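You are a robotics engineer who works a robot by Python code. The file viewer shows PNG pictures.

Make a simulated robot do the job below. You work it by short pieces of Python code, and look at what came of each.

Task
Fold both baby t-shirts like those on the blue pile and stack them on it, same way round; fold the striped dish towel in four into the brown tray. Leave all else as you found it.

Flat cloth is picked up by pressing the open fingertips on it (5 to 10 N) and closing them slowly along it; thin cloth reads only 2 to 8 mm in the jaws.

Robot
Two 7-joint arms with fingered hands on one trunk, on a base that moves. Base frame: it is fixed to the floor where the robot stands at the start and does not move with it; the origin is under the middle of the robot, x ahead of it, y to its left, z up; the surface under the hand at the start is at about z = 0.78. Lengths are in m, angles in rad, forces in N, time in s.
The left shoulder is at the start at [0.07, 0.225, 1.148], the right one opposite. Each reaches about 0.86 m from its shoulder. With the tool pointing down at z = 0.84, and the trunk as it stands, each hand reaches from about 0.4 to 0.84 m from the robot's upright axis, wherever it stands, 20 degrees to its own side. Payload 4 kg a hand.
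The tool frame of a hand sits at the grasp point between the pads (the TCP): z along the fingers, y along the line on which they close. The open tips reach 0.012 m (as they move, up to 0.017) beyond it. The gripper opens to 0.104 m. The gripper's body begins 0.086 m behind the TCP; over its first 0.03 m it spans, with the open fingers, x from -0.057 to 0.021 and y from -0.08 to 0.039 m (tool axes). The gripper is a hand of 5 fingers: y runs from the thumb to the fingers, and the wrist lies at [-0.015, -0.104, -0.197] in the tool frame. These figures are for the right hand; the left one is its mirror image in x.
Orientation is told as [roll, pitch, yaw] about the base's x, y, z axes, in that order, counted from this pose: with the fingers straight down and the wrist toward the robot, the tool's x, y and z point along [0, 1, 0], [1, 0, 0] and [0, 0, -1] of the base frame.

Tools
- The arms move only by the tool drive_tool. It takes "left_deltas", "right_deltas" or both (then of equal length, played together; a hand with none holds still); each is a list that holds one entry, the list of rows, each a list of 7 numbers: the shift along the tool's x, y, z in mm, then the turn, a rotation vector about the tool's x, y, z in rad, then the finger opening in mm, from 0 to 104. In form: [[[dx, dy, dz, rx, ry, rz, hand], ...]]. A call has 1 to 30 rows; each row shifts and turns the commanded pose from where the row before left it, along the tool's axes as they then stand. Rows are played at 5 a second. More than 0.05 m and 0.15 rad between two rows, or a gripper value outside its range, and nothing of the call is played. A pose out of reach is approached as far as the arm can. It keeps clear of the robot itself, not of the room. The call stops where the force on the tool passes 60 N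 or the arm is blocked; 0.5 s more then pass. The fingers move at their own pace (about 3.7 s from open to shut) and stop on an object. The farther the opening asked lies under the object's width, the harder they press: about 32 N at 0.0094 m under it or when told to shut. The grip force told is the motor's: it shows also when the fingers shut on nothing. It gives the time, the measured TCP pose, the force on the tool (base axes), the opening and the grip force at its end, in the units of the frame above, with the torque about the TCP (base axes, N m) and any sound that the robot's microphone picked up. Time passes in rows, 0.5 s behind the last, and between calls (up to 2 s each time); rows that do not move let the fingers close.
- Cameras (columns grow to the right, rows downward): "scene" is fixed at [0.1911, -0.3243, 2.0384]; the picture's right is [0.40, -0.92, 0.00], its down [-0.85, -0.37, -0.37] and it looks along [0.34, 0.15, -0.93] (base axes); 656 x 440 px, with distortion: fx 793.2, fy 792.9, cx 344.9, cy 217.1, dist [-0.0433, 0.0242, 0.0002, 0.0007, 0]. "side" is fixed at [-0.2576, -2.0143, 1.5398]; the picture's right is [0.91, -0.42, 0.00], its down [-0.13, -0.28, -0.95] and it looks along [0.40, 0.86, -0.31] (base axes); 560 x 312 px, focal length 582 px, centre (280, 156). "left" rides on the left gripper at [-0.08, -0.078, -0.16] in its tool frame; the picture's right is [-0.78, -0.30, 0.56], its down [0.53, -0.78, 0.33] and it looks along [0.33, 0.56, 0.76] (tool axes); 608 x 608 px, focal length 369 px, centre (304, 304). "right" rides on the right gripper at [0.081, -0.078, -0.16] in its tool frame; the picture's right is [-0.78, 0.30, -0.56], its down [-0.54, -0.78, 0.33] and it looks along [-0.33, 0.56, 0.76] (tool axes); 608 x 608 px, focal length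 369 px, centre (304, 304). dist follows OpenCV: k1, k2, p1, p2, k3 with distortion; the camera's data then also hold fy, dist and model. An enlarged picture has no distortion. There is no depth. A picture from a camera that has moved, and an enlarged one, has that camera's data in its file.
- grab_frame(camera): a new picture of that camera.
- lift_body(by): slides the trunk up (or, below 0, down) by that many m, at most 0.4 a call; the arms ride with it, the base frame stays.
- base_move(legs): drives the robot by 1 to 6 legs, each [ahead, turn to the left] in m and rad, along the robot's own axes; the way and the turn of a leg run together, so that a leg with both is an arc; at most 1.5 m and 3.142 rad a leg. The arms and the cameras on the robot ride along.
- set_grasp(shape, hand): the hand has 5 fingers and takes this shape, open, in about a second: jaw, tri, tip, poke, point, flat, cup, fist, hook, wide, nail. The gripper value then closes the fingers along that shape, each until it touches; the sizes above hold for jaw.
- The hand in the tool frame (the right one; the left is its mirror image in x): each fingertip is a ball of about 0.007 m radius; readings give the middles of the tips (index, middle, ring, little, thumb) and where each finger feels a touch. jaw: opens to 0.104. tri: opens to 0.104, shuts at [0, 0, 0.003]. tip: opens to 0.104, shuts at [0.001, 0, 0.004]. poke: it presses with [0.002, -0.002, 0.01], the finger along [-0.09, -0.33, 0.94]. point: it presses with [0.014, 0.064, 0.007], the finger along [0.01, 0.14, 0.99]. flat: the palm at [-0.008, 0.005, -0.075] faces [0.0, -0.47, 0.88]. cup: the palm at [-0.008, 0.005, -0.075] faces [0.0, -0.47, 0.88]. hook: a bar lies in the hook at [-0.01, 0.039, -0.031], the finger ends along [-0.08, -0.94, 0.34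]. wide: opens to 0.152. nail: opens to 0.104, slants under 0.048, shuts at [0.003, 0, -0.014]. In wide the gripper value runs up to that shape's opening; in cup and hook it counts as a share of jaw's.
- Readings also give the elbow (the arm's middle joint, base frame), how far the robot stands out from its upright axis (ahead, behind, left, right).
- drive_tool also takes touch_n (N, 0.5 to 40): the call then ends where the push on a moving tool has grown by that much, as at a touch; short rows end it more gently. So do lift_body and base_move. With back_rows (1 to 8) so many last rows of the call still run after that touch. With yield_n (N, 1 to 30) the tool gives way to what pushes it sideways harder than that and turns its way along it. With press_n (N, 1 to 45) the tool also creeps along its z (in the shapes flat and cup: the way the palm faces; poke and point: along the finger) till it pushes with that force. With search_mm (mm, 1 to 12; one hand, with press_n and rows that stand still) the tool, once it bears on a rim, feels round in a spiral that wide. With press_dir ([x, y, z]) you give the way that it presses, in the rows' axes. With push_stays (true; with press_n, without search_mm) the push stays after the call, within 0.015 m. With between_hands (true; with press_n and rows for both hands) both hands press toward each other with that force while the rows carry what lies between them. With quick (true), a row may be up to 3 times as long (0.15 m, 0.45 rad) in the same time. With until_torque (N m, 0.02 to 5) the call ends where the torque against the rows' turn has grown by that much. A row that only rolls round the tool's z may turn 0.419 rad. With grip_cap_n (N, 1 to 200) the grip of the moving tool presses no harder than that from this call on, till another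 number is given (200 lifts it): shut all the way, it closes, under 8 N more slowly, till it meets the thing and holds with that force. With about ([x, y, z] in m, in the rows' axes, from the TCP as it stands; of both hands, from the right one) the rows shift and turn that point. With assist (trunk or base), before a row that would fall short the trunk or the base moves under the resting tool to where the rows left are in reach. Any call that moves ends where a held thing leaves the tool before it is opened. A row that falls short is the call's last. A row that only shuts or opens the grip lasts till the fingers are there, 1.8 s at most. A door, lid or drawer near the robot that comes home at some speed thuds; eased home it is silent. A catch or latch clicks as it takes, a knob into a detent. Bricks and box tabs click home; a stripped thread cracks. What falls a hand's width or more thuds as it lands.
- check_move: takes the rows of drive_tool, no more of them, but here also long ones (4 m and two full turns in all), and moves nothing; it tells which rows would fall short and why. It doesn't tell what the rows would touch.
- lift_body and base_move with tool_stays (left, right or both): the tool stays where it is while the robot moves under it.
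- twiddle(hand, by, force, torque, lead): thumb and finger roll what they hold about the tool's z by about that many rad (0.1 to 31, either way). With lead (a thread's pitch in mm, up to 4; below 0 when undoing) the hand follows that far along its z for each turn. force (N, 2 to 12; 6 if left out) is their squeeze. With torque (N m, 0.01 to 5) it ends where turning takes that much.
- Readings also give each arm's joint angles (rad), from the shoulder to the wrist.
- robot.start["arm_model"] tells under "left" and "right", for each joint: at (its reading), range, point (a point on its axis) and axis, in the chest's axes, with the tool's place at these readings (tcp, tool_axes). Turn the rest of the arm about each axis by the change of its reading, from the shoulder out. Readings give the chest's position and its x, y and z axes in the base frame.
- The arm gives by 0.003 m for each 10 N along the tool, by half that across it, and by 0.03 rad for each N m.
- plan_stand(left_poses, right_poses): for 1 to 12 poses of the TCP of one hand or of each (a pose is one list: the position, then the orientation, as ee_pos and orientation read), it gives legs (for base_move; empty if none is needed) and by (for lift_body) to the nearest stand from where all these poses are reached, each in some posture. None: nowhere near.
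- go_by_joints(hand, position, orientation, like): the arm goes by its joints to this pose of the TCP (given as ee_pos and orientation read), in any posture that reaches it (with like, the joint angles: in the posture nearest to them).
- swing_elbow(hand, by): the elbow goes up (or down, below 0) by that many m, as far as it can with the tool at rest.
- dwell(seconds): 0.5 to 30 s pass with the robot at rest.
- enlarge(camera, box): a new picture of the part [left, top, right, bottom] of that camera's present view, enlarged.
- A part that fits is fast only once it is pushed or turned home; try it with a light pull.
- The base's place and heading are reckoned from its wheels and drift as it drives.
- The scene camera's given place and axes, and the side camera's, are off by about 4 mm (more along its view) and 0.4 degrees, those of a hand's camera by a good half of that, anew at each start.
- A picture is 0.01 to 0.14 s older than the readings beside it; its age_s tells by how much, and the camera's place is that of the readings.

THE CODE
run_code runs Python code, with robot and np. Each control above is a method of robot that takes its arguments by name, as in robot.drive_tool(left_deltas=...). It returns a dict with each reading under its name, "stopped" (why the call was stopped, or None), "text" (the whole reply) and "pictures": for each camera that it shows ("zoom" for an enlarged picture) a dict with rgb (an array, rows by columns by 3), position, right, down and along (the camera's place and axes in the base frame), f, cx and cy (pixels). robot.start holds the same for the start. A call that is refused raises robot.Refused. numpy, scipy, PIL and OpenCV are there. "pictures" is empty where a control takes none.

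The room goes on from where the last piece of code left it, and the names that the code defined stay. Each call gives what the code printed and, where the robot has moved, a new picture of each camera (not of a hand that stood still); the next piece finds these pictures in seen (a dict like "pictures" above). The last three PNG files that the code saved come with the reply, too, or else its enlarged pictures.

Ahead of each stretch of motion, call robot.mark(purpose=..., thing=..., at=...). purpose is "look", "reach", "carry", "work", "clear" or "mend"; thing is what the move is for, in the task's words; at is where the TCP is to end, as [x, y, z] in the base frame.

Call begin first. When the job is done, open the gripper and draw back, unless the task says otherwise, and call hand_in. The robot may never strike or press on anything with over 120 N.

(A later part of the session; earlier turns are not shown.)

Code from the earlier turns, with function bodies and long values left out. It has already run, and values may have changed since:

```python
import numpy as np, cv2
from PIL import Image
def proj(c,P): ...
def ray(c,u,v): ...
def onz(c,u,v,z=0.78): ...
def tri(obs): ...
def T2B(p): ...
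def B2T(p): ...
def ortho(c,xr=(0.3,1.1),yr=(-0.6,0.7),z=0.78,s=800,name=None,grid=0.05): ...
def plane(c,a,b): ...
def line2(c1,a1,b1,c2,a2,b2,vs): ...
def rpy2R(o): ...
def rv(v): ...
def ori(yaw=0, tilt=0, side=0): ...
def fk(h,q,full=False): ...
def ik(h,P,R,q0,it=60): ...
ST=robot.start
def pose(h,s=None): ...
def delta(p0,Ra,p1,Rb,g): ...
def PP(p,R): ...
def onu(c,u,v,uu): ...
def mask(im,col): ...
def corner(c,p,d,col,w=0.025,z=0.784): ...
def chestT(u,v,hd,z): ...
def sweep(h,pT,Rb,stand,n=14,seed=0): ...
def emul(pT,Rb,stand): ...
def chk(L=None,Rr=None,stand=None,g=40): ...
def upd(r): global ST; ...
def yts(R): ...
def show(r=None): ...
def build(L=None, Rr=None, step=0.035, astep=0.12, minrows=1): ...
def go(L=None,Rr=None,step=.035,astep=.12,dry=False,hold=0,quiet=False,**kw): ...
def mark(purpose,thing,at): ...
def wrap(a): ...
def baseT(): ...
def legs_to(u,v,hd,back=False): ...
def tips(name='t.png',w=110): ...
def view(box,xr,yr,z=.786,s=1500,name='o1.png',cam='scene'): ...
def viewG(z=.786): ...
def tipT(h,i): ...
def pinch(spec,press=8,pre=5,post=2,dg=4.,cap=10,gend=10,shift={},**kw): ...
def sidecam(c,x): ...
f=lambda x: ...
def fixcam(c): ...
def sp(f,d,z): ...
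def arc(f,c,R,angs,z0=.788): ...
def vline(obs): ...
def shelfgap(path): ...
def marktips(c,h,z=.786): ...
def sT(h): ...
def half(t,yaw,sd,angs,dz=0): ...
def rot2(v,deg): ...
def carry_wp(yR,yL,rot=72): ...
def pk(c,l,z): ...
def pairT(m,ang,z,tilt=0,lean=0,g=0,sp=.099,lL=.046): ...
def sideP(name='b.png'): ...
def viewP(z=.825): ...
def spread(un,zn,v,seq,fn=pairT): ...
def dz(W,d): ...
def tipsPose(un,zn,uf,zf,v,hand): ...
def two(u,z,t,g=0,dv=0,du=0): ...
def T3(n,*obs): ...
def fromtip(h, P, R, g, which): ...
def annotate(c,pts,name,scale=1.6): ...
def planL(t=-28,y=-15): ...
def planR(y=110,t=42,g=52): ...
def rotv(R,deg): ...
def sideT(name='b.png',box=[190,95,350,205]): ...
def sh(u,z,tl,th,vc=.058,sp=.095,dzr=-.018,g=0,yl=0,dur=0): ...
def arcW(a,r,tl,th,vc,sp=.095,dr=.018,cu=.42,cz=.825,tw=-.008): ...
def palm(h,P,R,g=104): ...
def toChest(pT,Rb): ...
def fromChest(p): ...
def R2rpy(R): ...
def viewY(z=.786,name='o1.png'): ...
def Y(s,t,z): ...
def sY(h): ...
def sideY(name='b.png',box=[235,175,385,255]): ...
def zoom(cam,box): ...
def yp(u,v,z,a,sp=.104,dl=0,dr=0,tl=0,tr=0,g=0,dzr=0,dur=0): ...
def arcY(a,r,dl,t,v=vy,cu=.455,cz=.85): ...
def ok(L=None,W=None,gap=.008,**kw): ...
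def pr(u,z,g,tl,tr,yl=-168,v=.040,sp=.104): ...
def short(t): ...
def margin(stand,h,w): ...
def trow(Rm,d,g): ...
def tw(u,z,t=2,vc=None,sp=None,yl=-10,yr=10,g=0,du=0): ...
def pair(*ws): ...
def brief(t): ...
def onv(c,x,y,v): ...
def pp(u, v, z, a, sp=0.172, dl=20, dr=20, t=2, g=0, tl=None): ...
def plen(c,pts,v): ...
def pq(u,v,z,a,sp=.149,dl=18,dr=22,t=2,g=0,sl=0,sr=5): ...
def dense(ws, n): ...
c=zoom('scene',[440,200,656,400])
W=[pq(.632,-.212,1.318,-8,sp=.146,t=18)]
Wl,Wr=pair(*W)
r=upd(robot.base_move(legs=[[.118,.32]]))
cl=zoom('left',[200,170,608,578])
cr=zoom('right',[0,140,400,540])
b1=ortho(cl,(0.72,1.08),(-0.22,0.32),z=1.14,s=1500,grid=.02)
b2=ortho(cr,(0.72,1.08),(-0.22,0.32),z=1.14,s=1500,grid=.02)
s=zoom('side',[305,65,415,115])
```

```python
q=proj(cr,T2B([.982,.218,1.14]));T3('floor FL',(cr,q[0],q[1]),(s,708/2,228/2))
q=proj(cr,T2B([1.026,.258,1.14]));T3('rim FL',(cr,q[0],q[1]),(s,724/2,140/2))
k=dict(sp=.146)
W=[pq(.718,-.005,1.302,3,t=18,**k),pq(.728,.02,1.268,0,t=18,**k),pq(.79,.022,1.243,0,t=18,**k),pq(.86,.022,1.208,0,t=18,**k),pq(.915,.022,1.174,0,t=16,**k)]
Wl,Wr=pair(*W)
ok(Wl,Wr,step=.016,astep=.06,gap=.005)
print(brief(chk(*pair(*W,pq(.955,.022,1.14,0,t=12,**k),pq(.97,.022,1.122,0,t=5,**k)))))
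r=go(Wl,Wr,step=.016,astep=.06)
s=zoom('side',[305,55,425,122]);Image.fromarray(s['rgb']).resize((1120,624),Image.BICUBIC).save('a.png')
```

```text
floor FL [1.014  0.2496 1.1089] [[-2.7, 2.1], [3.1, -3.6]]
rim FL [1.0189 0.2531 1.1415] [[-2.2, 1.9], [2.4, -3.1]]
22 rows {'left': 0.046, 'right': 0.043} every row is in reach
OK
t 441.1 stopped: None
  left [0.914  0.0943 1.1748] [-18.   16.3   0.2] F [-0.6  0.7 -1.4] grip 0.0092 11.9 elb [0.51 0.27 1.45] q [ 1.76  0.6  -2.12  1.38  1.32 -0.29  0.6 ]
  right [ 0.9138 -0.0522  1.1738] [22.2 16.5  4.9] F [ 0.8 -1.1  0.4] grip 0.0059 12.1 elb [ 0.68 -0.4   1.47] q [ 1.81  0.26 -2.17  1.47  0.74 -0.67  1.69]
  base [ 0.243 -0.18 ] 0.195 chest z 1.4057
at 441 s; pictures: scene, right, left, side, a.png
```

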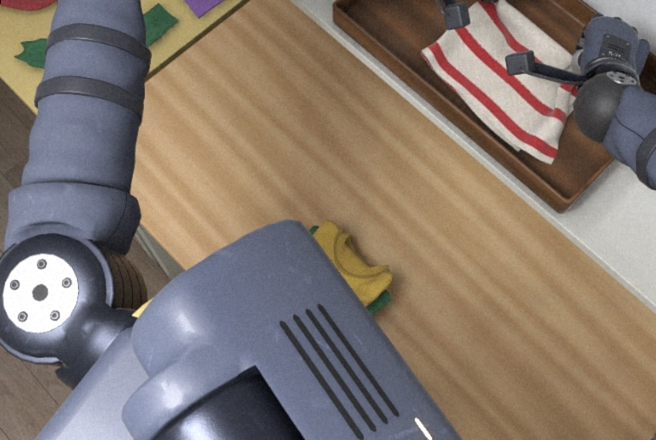

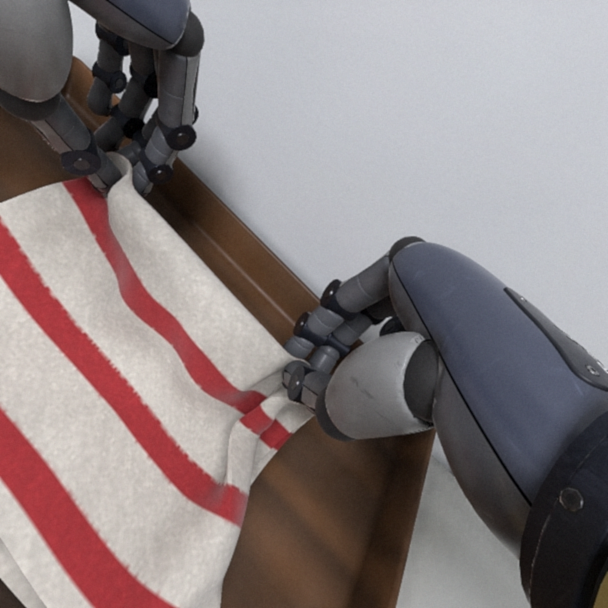

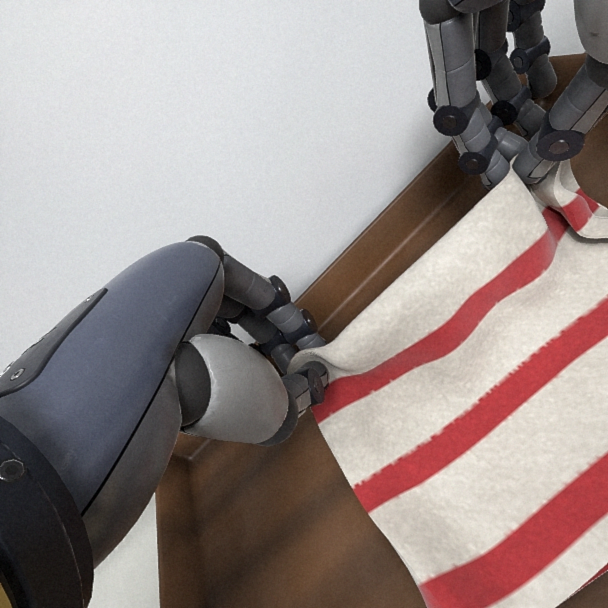

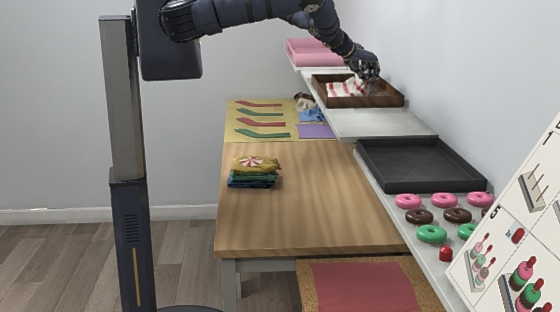

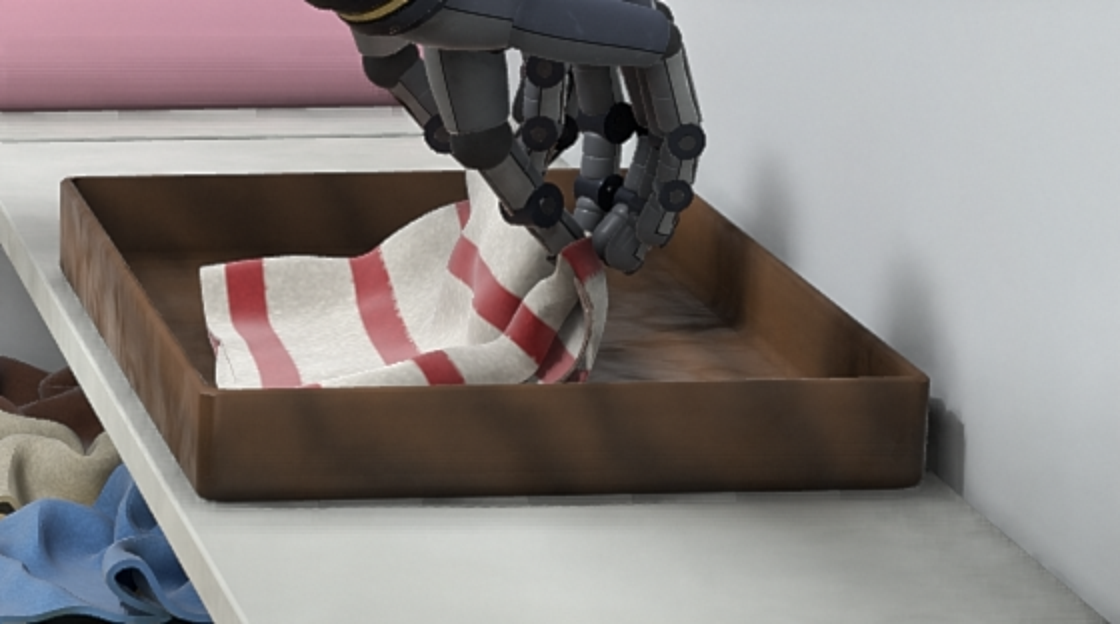

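```python
c=zoom('scene',[400,0,656,200]);Image.fromarray(c['rgb']).resize((1312,880),Image.BICUBIC).save('a.png')
ortho(c,(0.74,1.04),(-0.19,0.2),z=1.115,s=2600,grid=.02,name='b.png')
cr=zoom('right',[60,300,368,608]);Image.fromarray(cr['rgb']).resize((900,900),Image.BICUBIC).save('t.png')
```

```text
at 441 s; pictures: a.png, b.png, t.png
```

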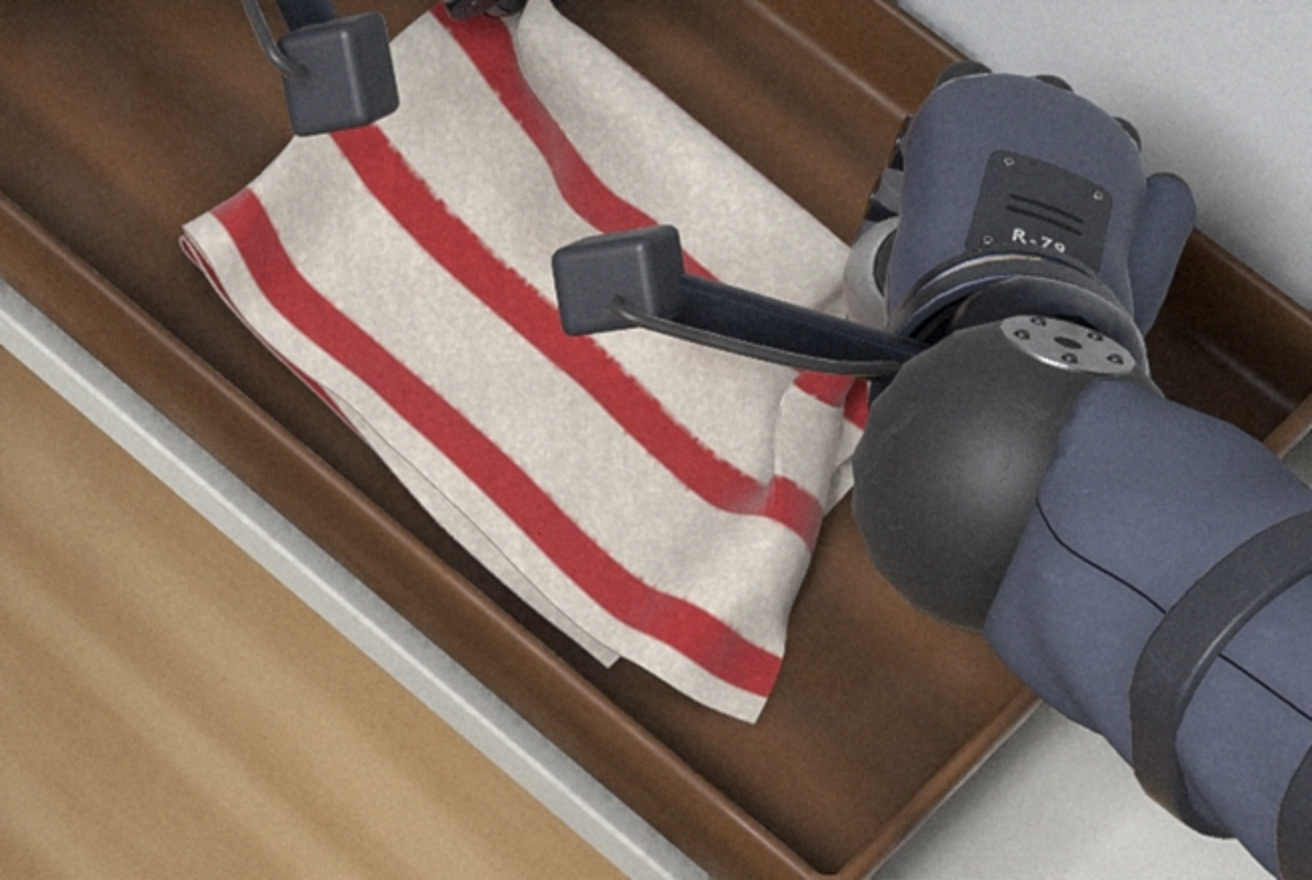

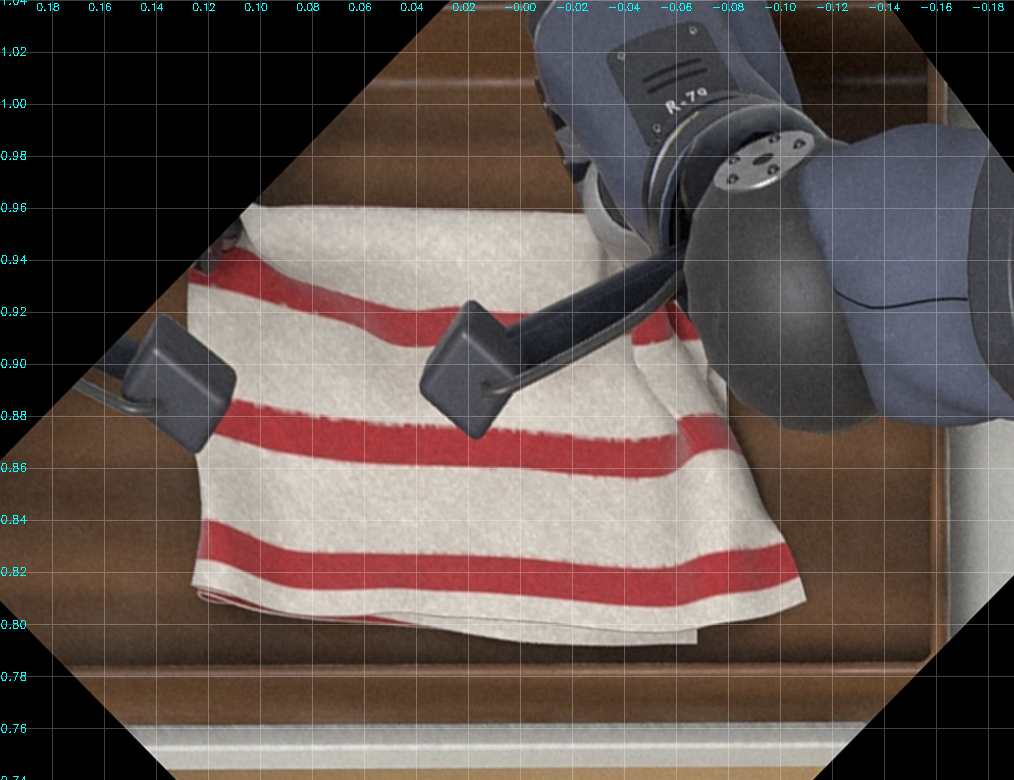

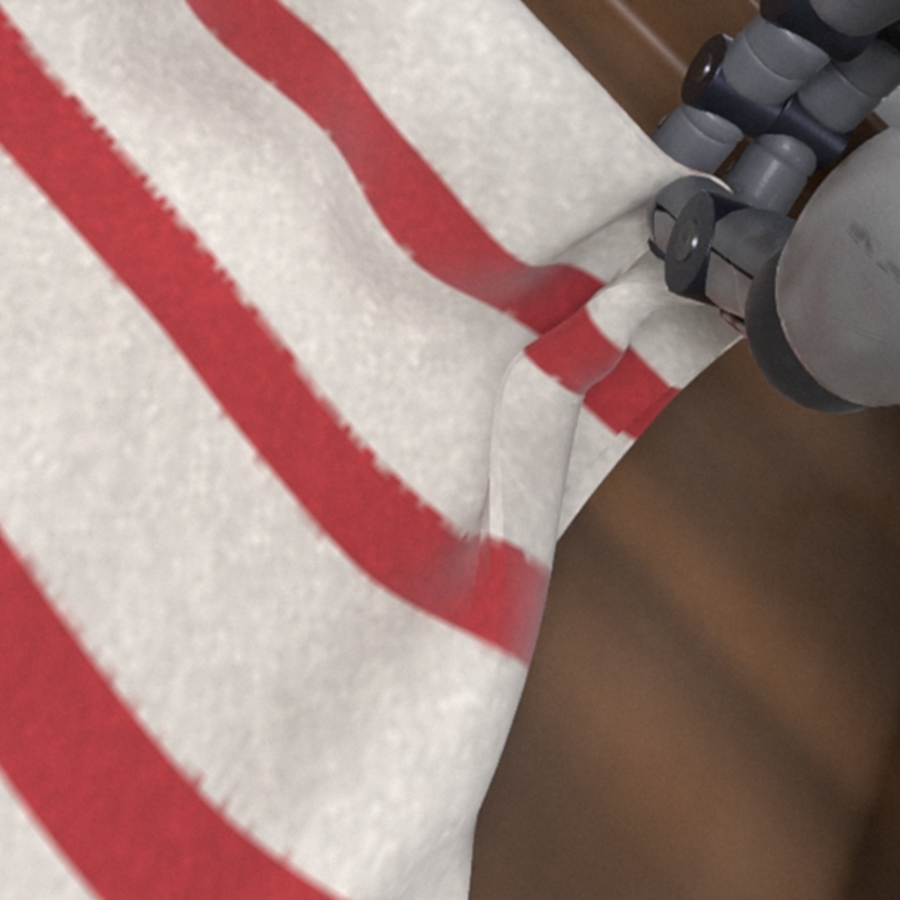

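```python
k=dict(sp=.147)
W=[pq(.945,.024,1.152,0,t=13,**k),pq(.961,.026,1.131,0,t=8,**k)]
Wl,Wr=pair(*W)
ok(Wl,Wr,step=.012,astep=.06,gap=-1)
r=go(Wl,Wr,step=.012,astep=.06)
s=zoom('side',[305,55,425,122]);Image.fromarray(s['rgb']).resize((1120,624),Image.BICUBIC).save('a.png')
c=zoom('scene',[400,0,656,200]);Image.fromarray(c['rgb']).resize((1312,880),Image.BICUBIC).save('b.png')
```

```text
7 rows {'left': 0.001, 'right': -0.001} every row is in reach
t 443.1 stopped: None
  left [0.9611 0.0982 1.13  ] [-18.1   7.7  -0.2] F [-1.8  0.5  1.1] grip 0.0092 12.3 elb [0.55 0.22 1.4 ] q [ 1.55  0.4  -1.91  0.91  1.82 -0.51 -0.05]
  right [ 0.9607 -0.0471  1.1314] [21.9  7.5  5. ] F [ 0.7 -0.3  3. ] grip 0.0059 12.2 elb [ 0.68 -0.36  1.41] q [ 1.62  0.17 -2.02  1.05  1.17 -0.62  1.1 ]
  base [ 0.243 -0.18 ] 0.195 chest z 1.4078
at 443 s; pictures: scene, right, left, side, a.png, b.png
```

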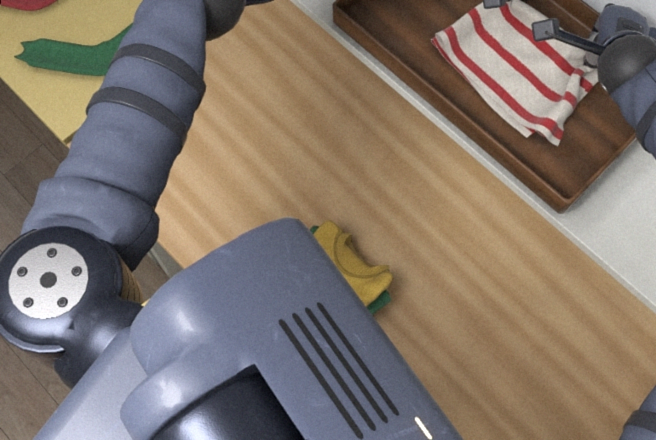

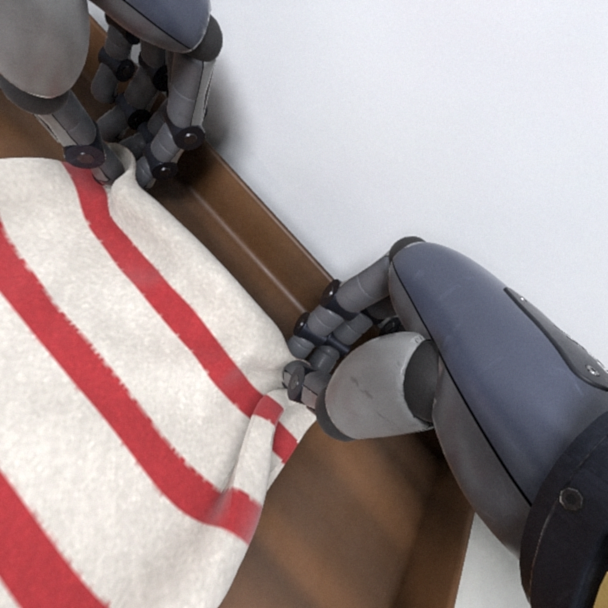

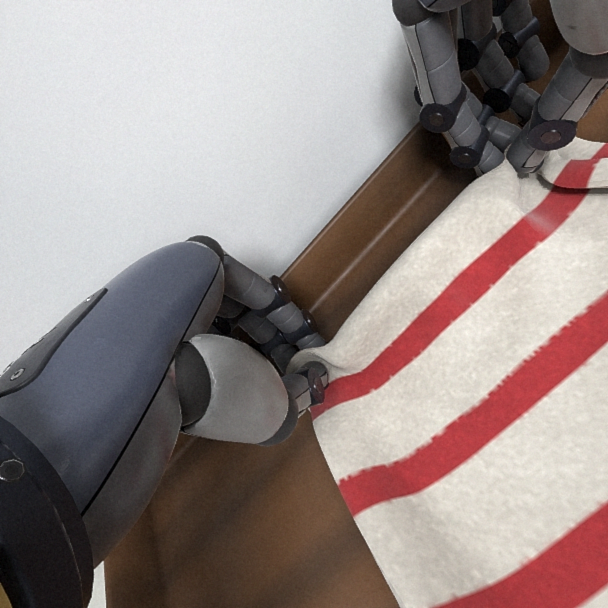

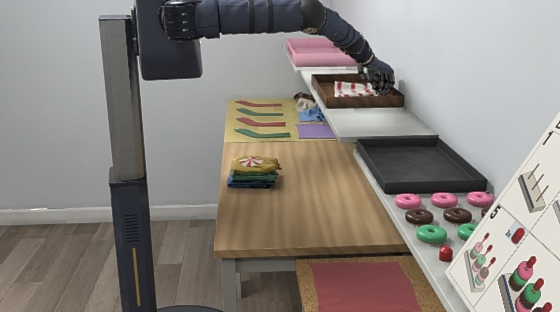

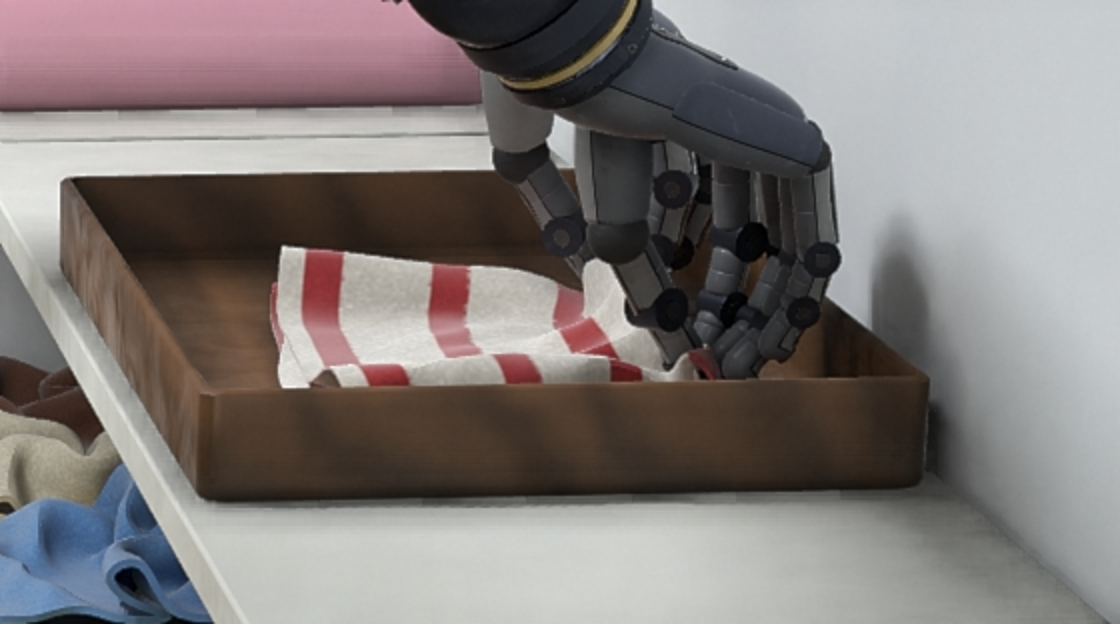

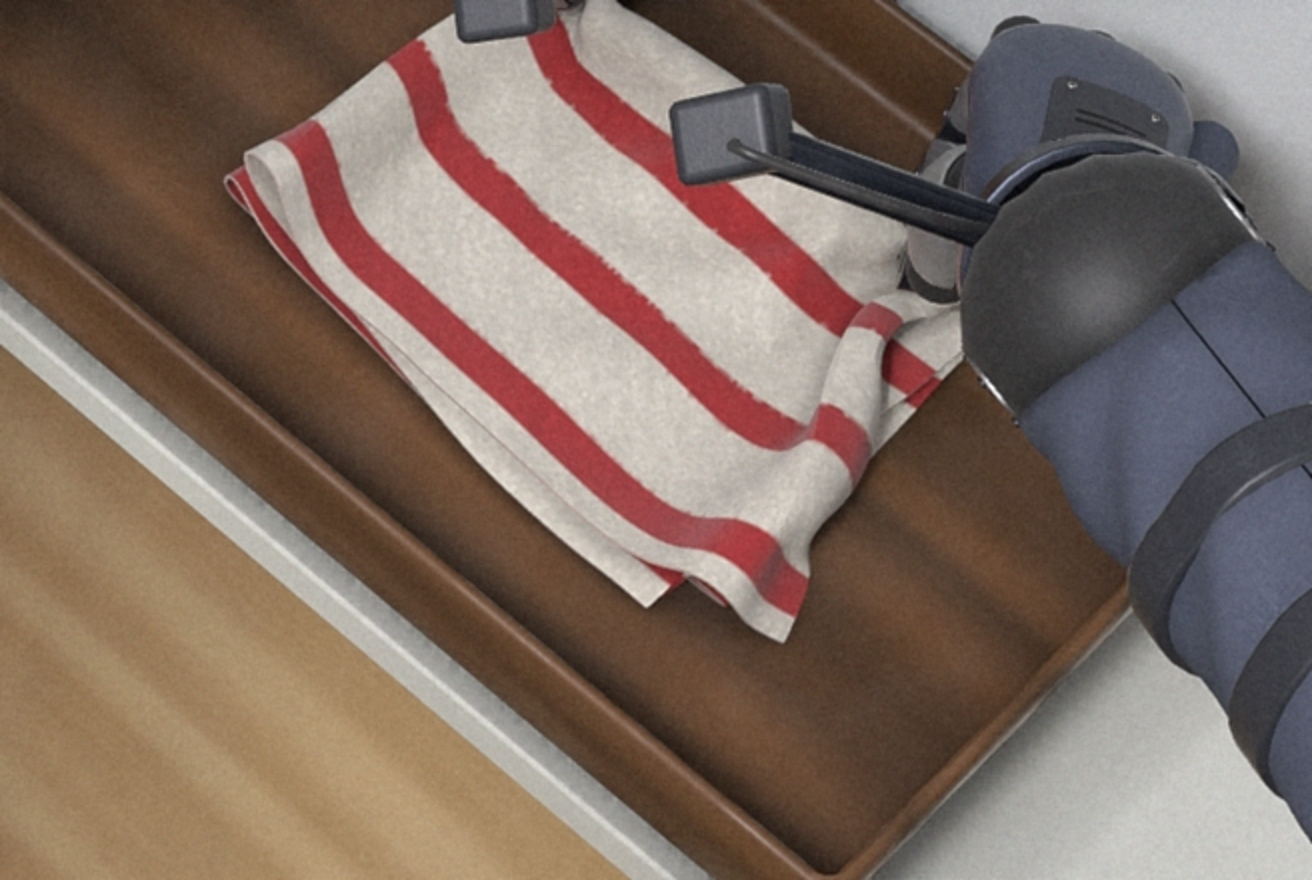

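```python
mark('clear','striped dish towel',[.89,.02,1.21])
k=dict(sp=.147)
W=[pq(.959,.026,1.132,0,t=9,g=14,**k),pq(.956,.026,1.134,0,t=10,g=22,**k),pq(.953,.026,1.139,0,t=11,g=28,**k),pq(.950,.026,1.147,0,t=12,g=30,**k),pq(.94,.026,1.175,0,t=14,g=34,sp=.165)]
Wl,Wr=pair(*W)
Wl.append(([.90,.15,1.215],ori(-22,16),40));Wr.append(([.90,-.105,1.215],ori(24,16),40))
ok(Wl,Wr,step=.02,astep=.08,gap=-1)
r=go(Wl,Wr,step=.02,astep=.08)
s=zoom('side',[305,55,425,122]);Image.fromarray(s['rgb']).resize((1120,624),Image.BICUBIC).save('a.png')
c=zoom('scene',[400,0,656,200]);Image.fromarray(c['rgb']).resize((1312,880),Image.BICUBIC).save('b.png')
ortho(c,(0.74,1.04),(-0.19,0.2),z=1.115,s=2600,grid=.02,name='o1.png')
```

```text
10 rows {'left': 0.003, 'right': -0.0} every row is in reach
t 446.4 stopped: None
  left [0.8991 0.1504 1.215 ] [-21.7  16.1   0.3] F [-1.6  0.4  0.2] grip 0.0406 0.1 elb [0.47 0.31 1.44] q [ 1.73  0.76 -1.93  1.36  1.77 -0.43 -0.04]
  right [ 0.9006 -0.1057  1.2148] [23.8 16.2  0.1] F [ 1.2 -1.8  2. ] grip 0.038 0.0 elb [ 0.67 -0.46  1.48] q [ 1.84  0.45 -2.03  1.66  0.78 -0.82  1.46]
  base [ 0.243 -0.18 ] 0.195 chest z 1.4044
at 446 s; pictures: scene, right, left, side, a.png, b.png, o1.png
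```

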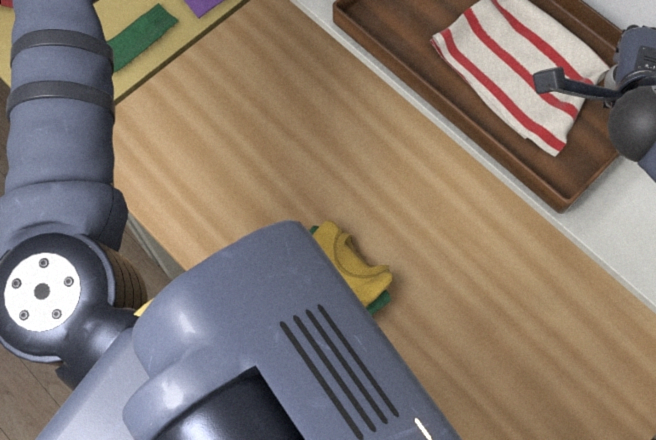

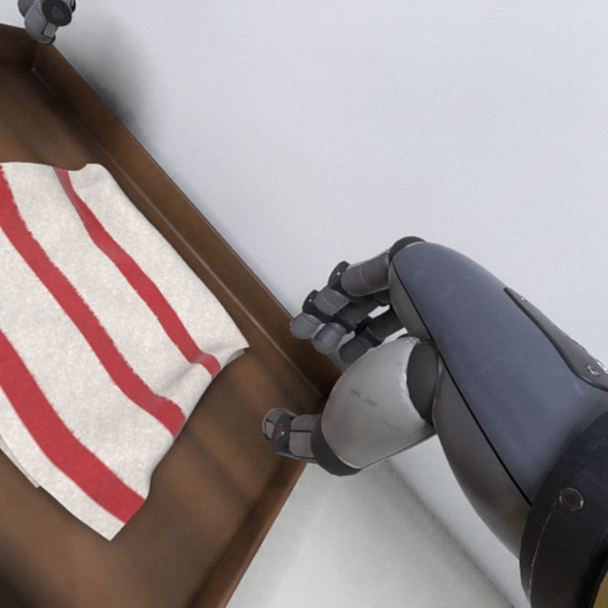

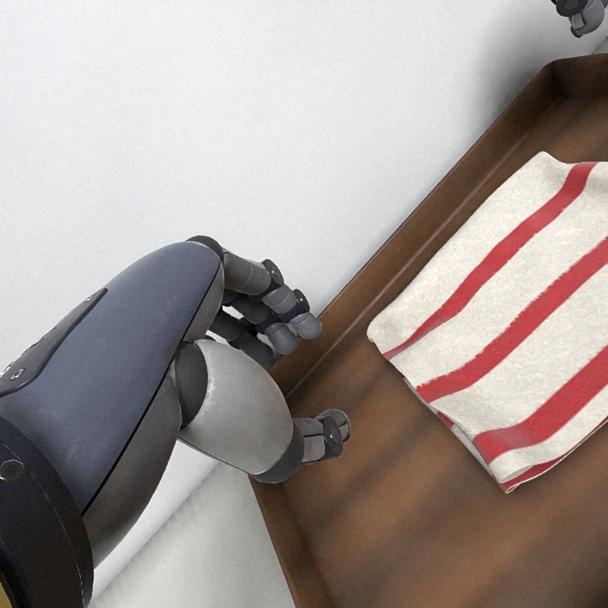

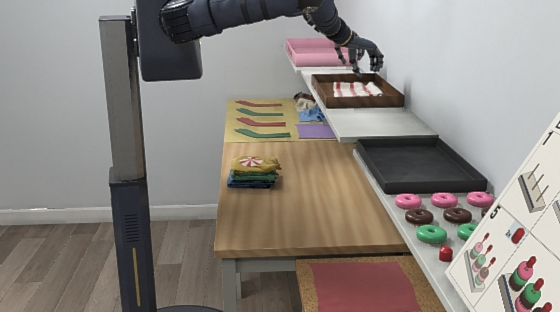

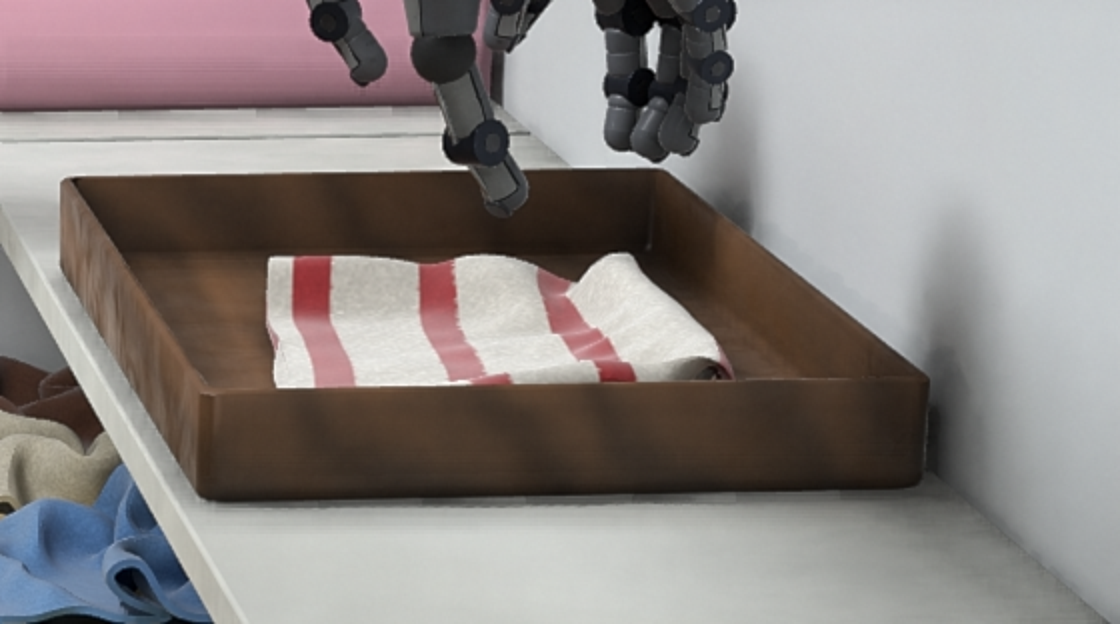

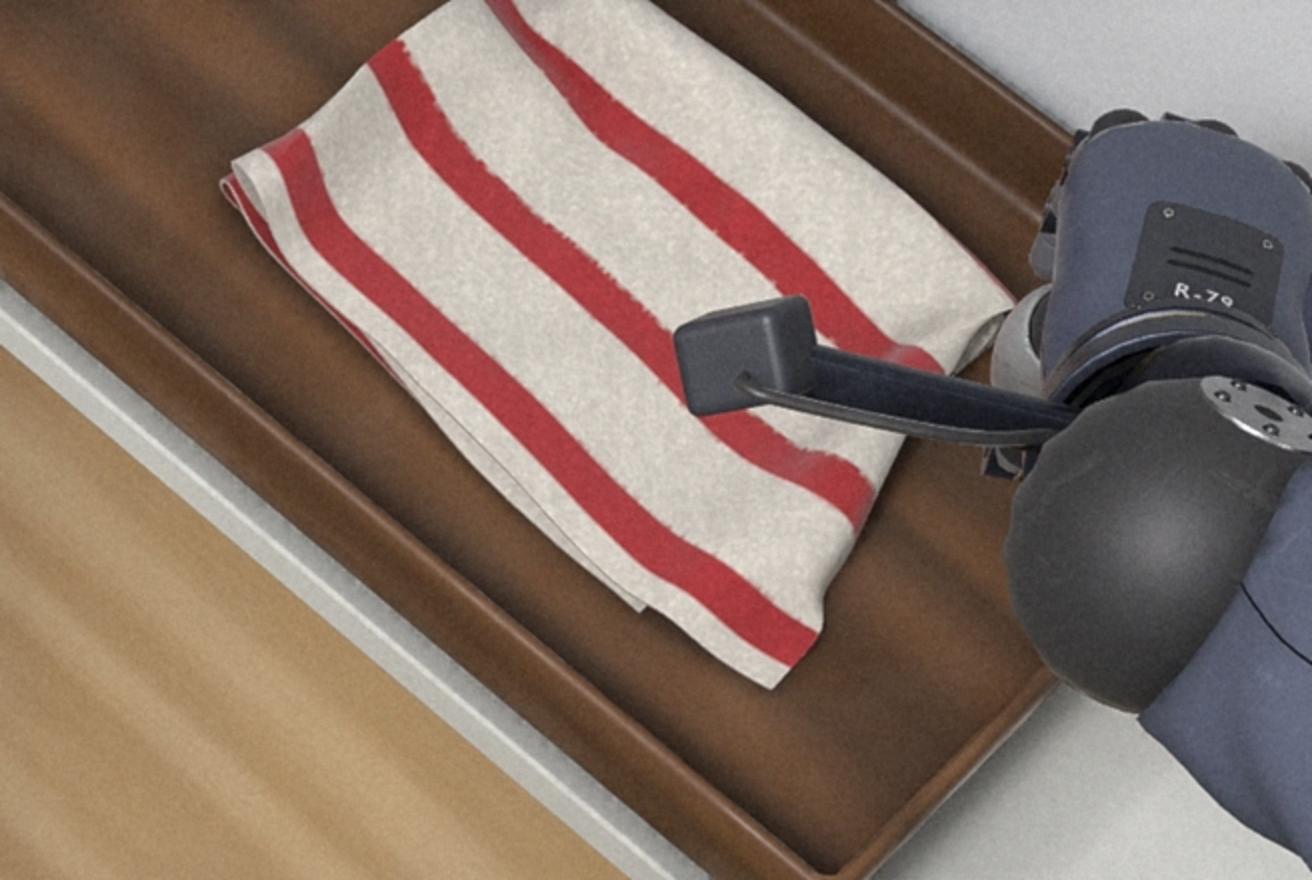

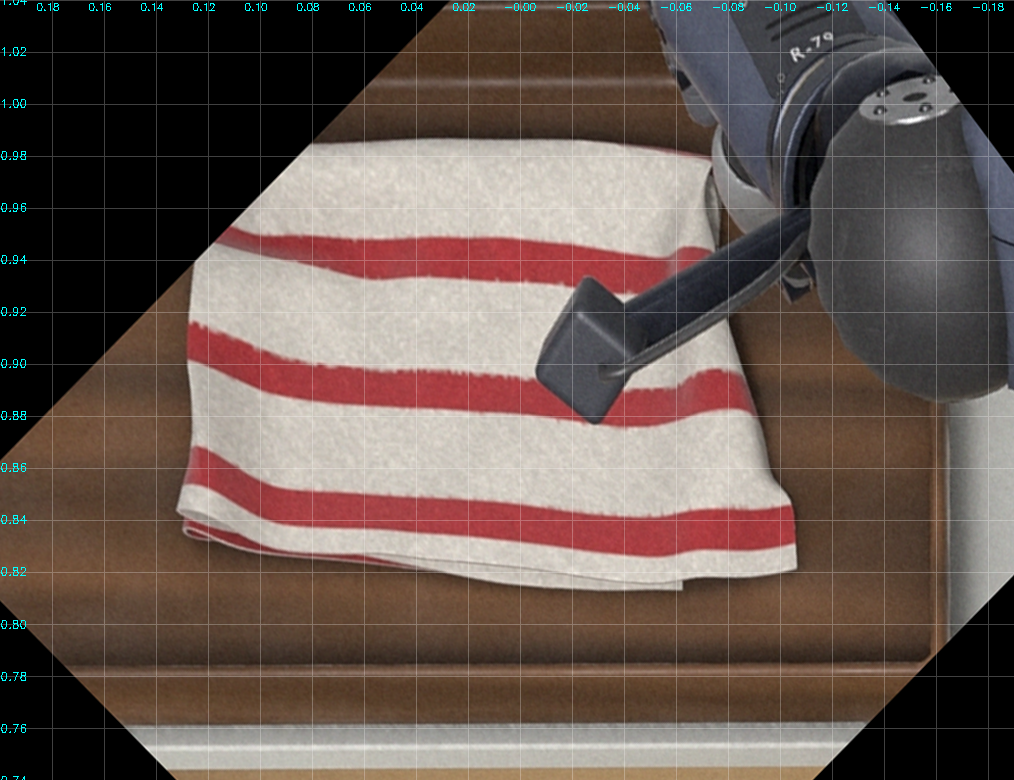

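```python
cr=zoom('right',[0,310,280,590]);Image.fromarray(cr['rgb']).resize((1000,1000),Image.BICUBIC).save('a.png')
c=zoom('scene',[500,90,610,170]);Image.fromarray(c['rgb']).resize((1312,880),Image.BICUBIC).save('b.png')
cl=zoom('left',[350,290,570,510]);Image.fromarray(cl['rgb']).resize((900,900),Image.BICUBIC).save('t.png')
```

```text
at 446 s; pictures: a.png, b.png, t.png
```

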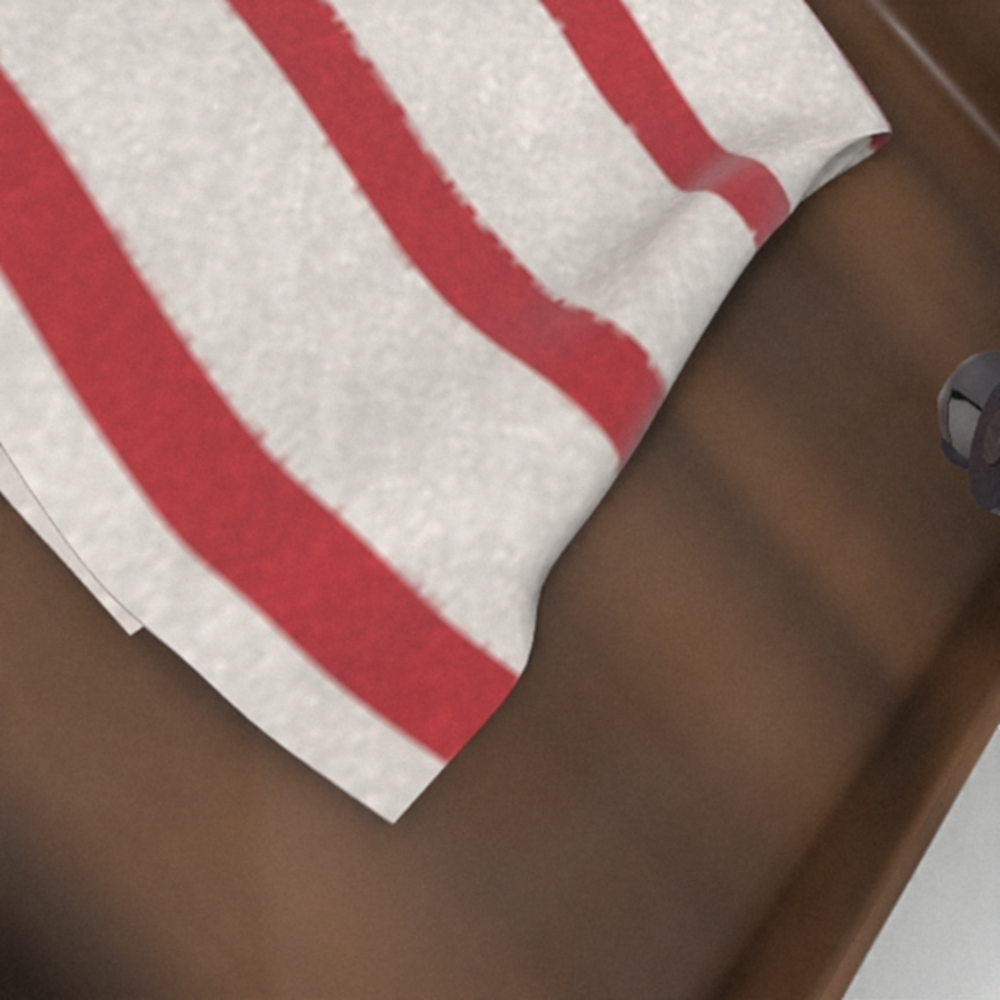

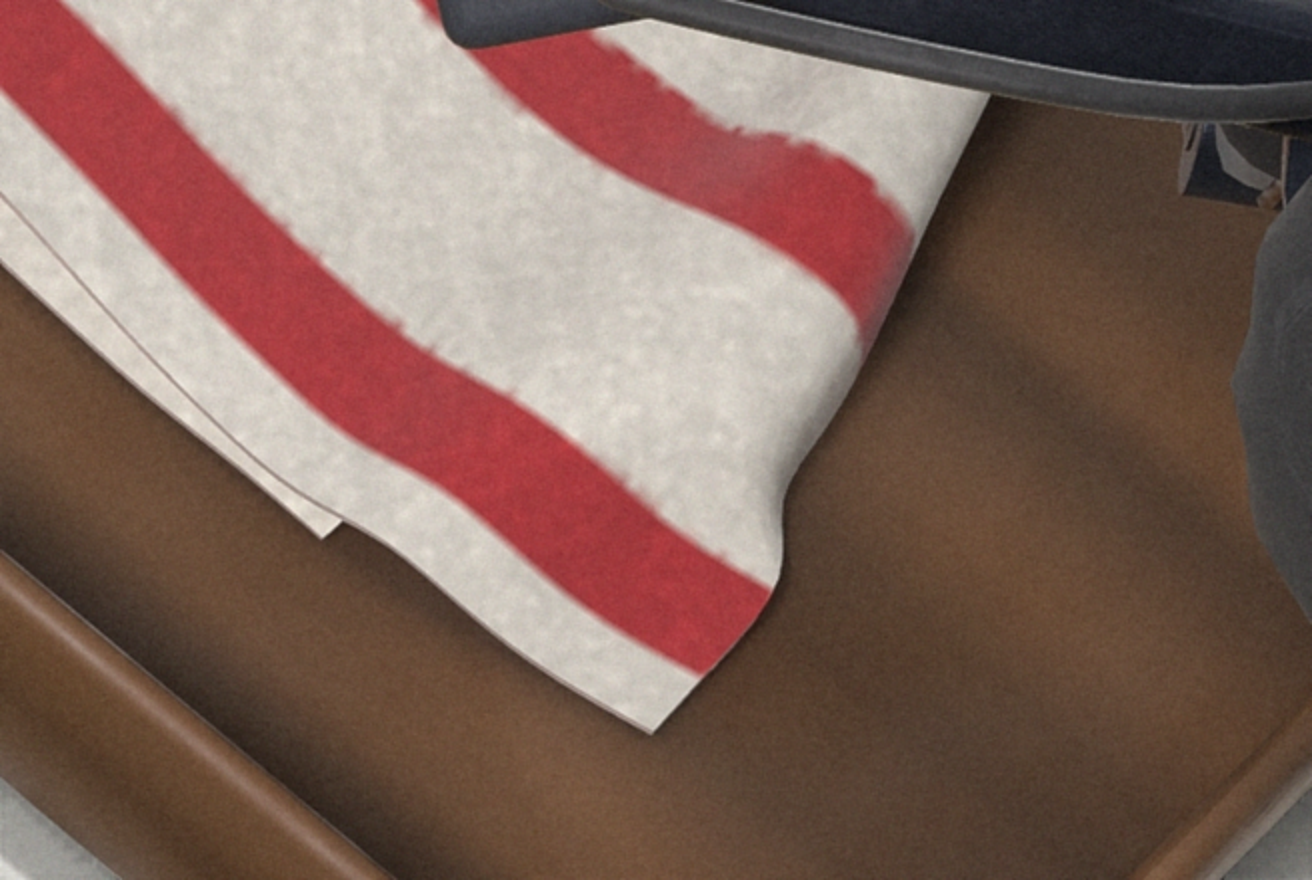

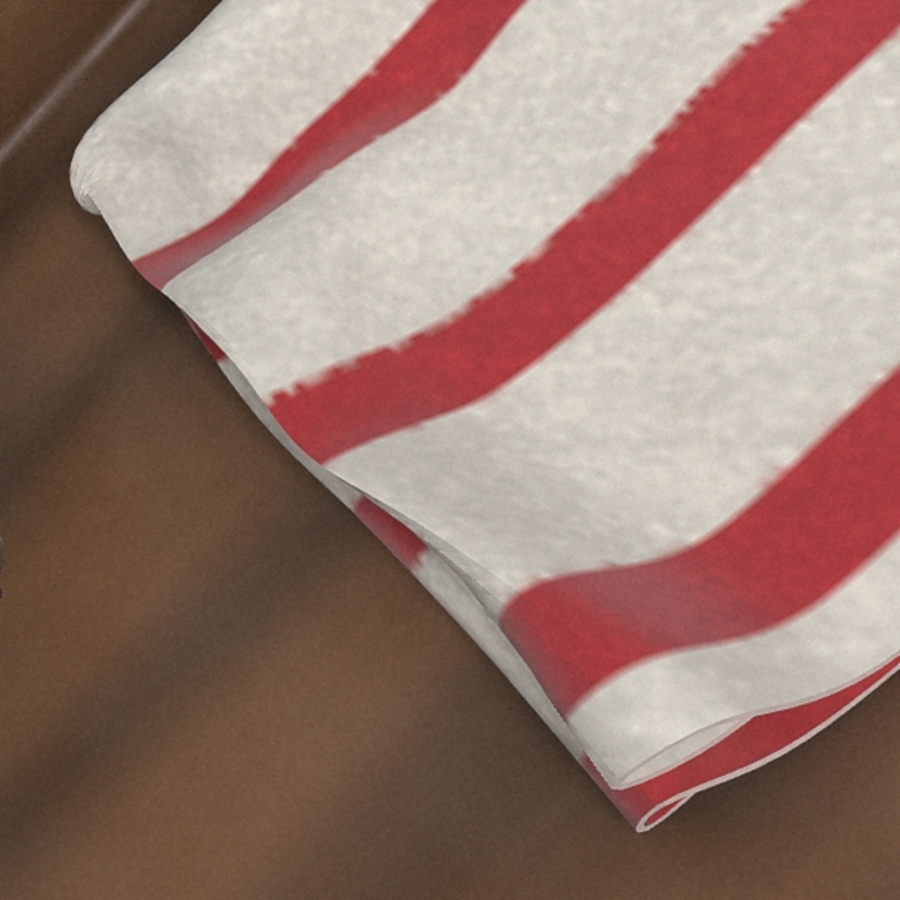

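```python
mark('clear','striped dish towel',[.66,-.03,1.215])
r=upd(robot.base_move(legs=[[-.24,0]]));show(r)
c=zoom('scene',[0,0,656,440]);ortho(c,(0.35,0.75),(-0.25,0.3),z=.86,s=1700,grid=.02,name='o1.png')
sideT('a.png',[205,60,425,200])
c=zoom('scene',[320,0,656,225]);Image.fromarray(c['rgb']).resize((1312,880),Image.BICUBIC).save('b.png')
```

```text
t 448.4 stopped: None
  left [0.6719 0.1071 1.2123] [-21.6  15.9   0.1] F [-1.6  0.1 -0.6] grip 0.0406 0.1 elb [0.24 0.26 1.44] q [ 1.73  0.76 -1.93  1.36  1.77 -0.43 -0.04]
  right [ 0.6738 -0.1489  1.2119] [23.8 16.   0.2] F [ 0.9 -2.4  2.3] grip 0.038 0.0 elb [ 0.44 -0.5   1.48] q [ 1.84  0.45 -2.03  1.66  0.78 -0.82  1.46]
  base [ 0.01 -0.23] 0.193 chest z 1.4043
at 448 s; pictures: scene, right, left, side, o1.png, a.png, b.png
```

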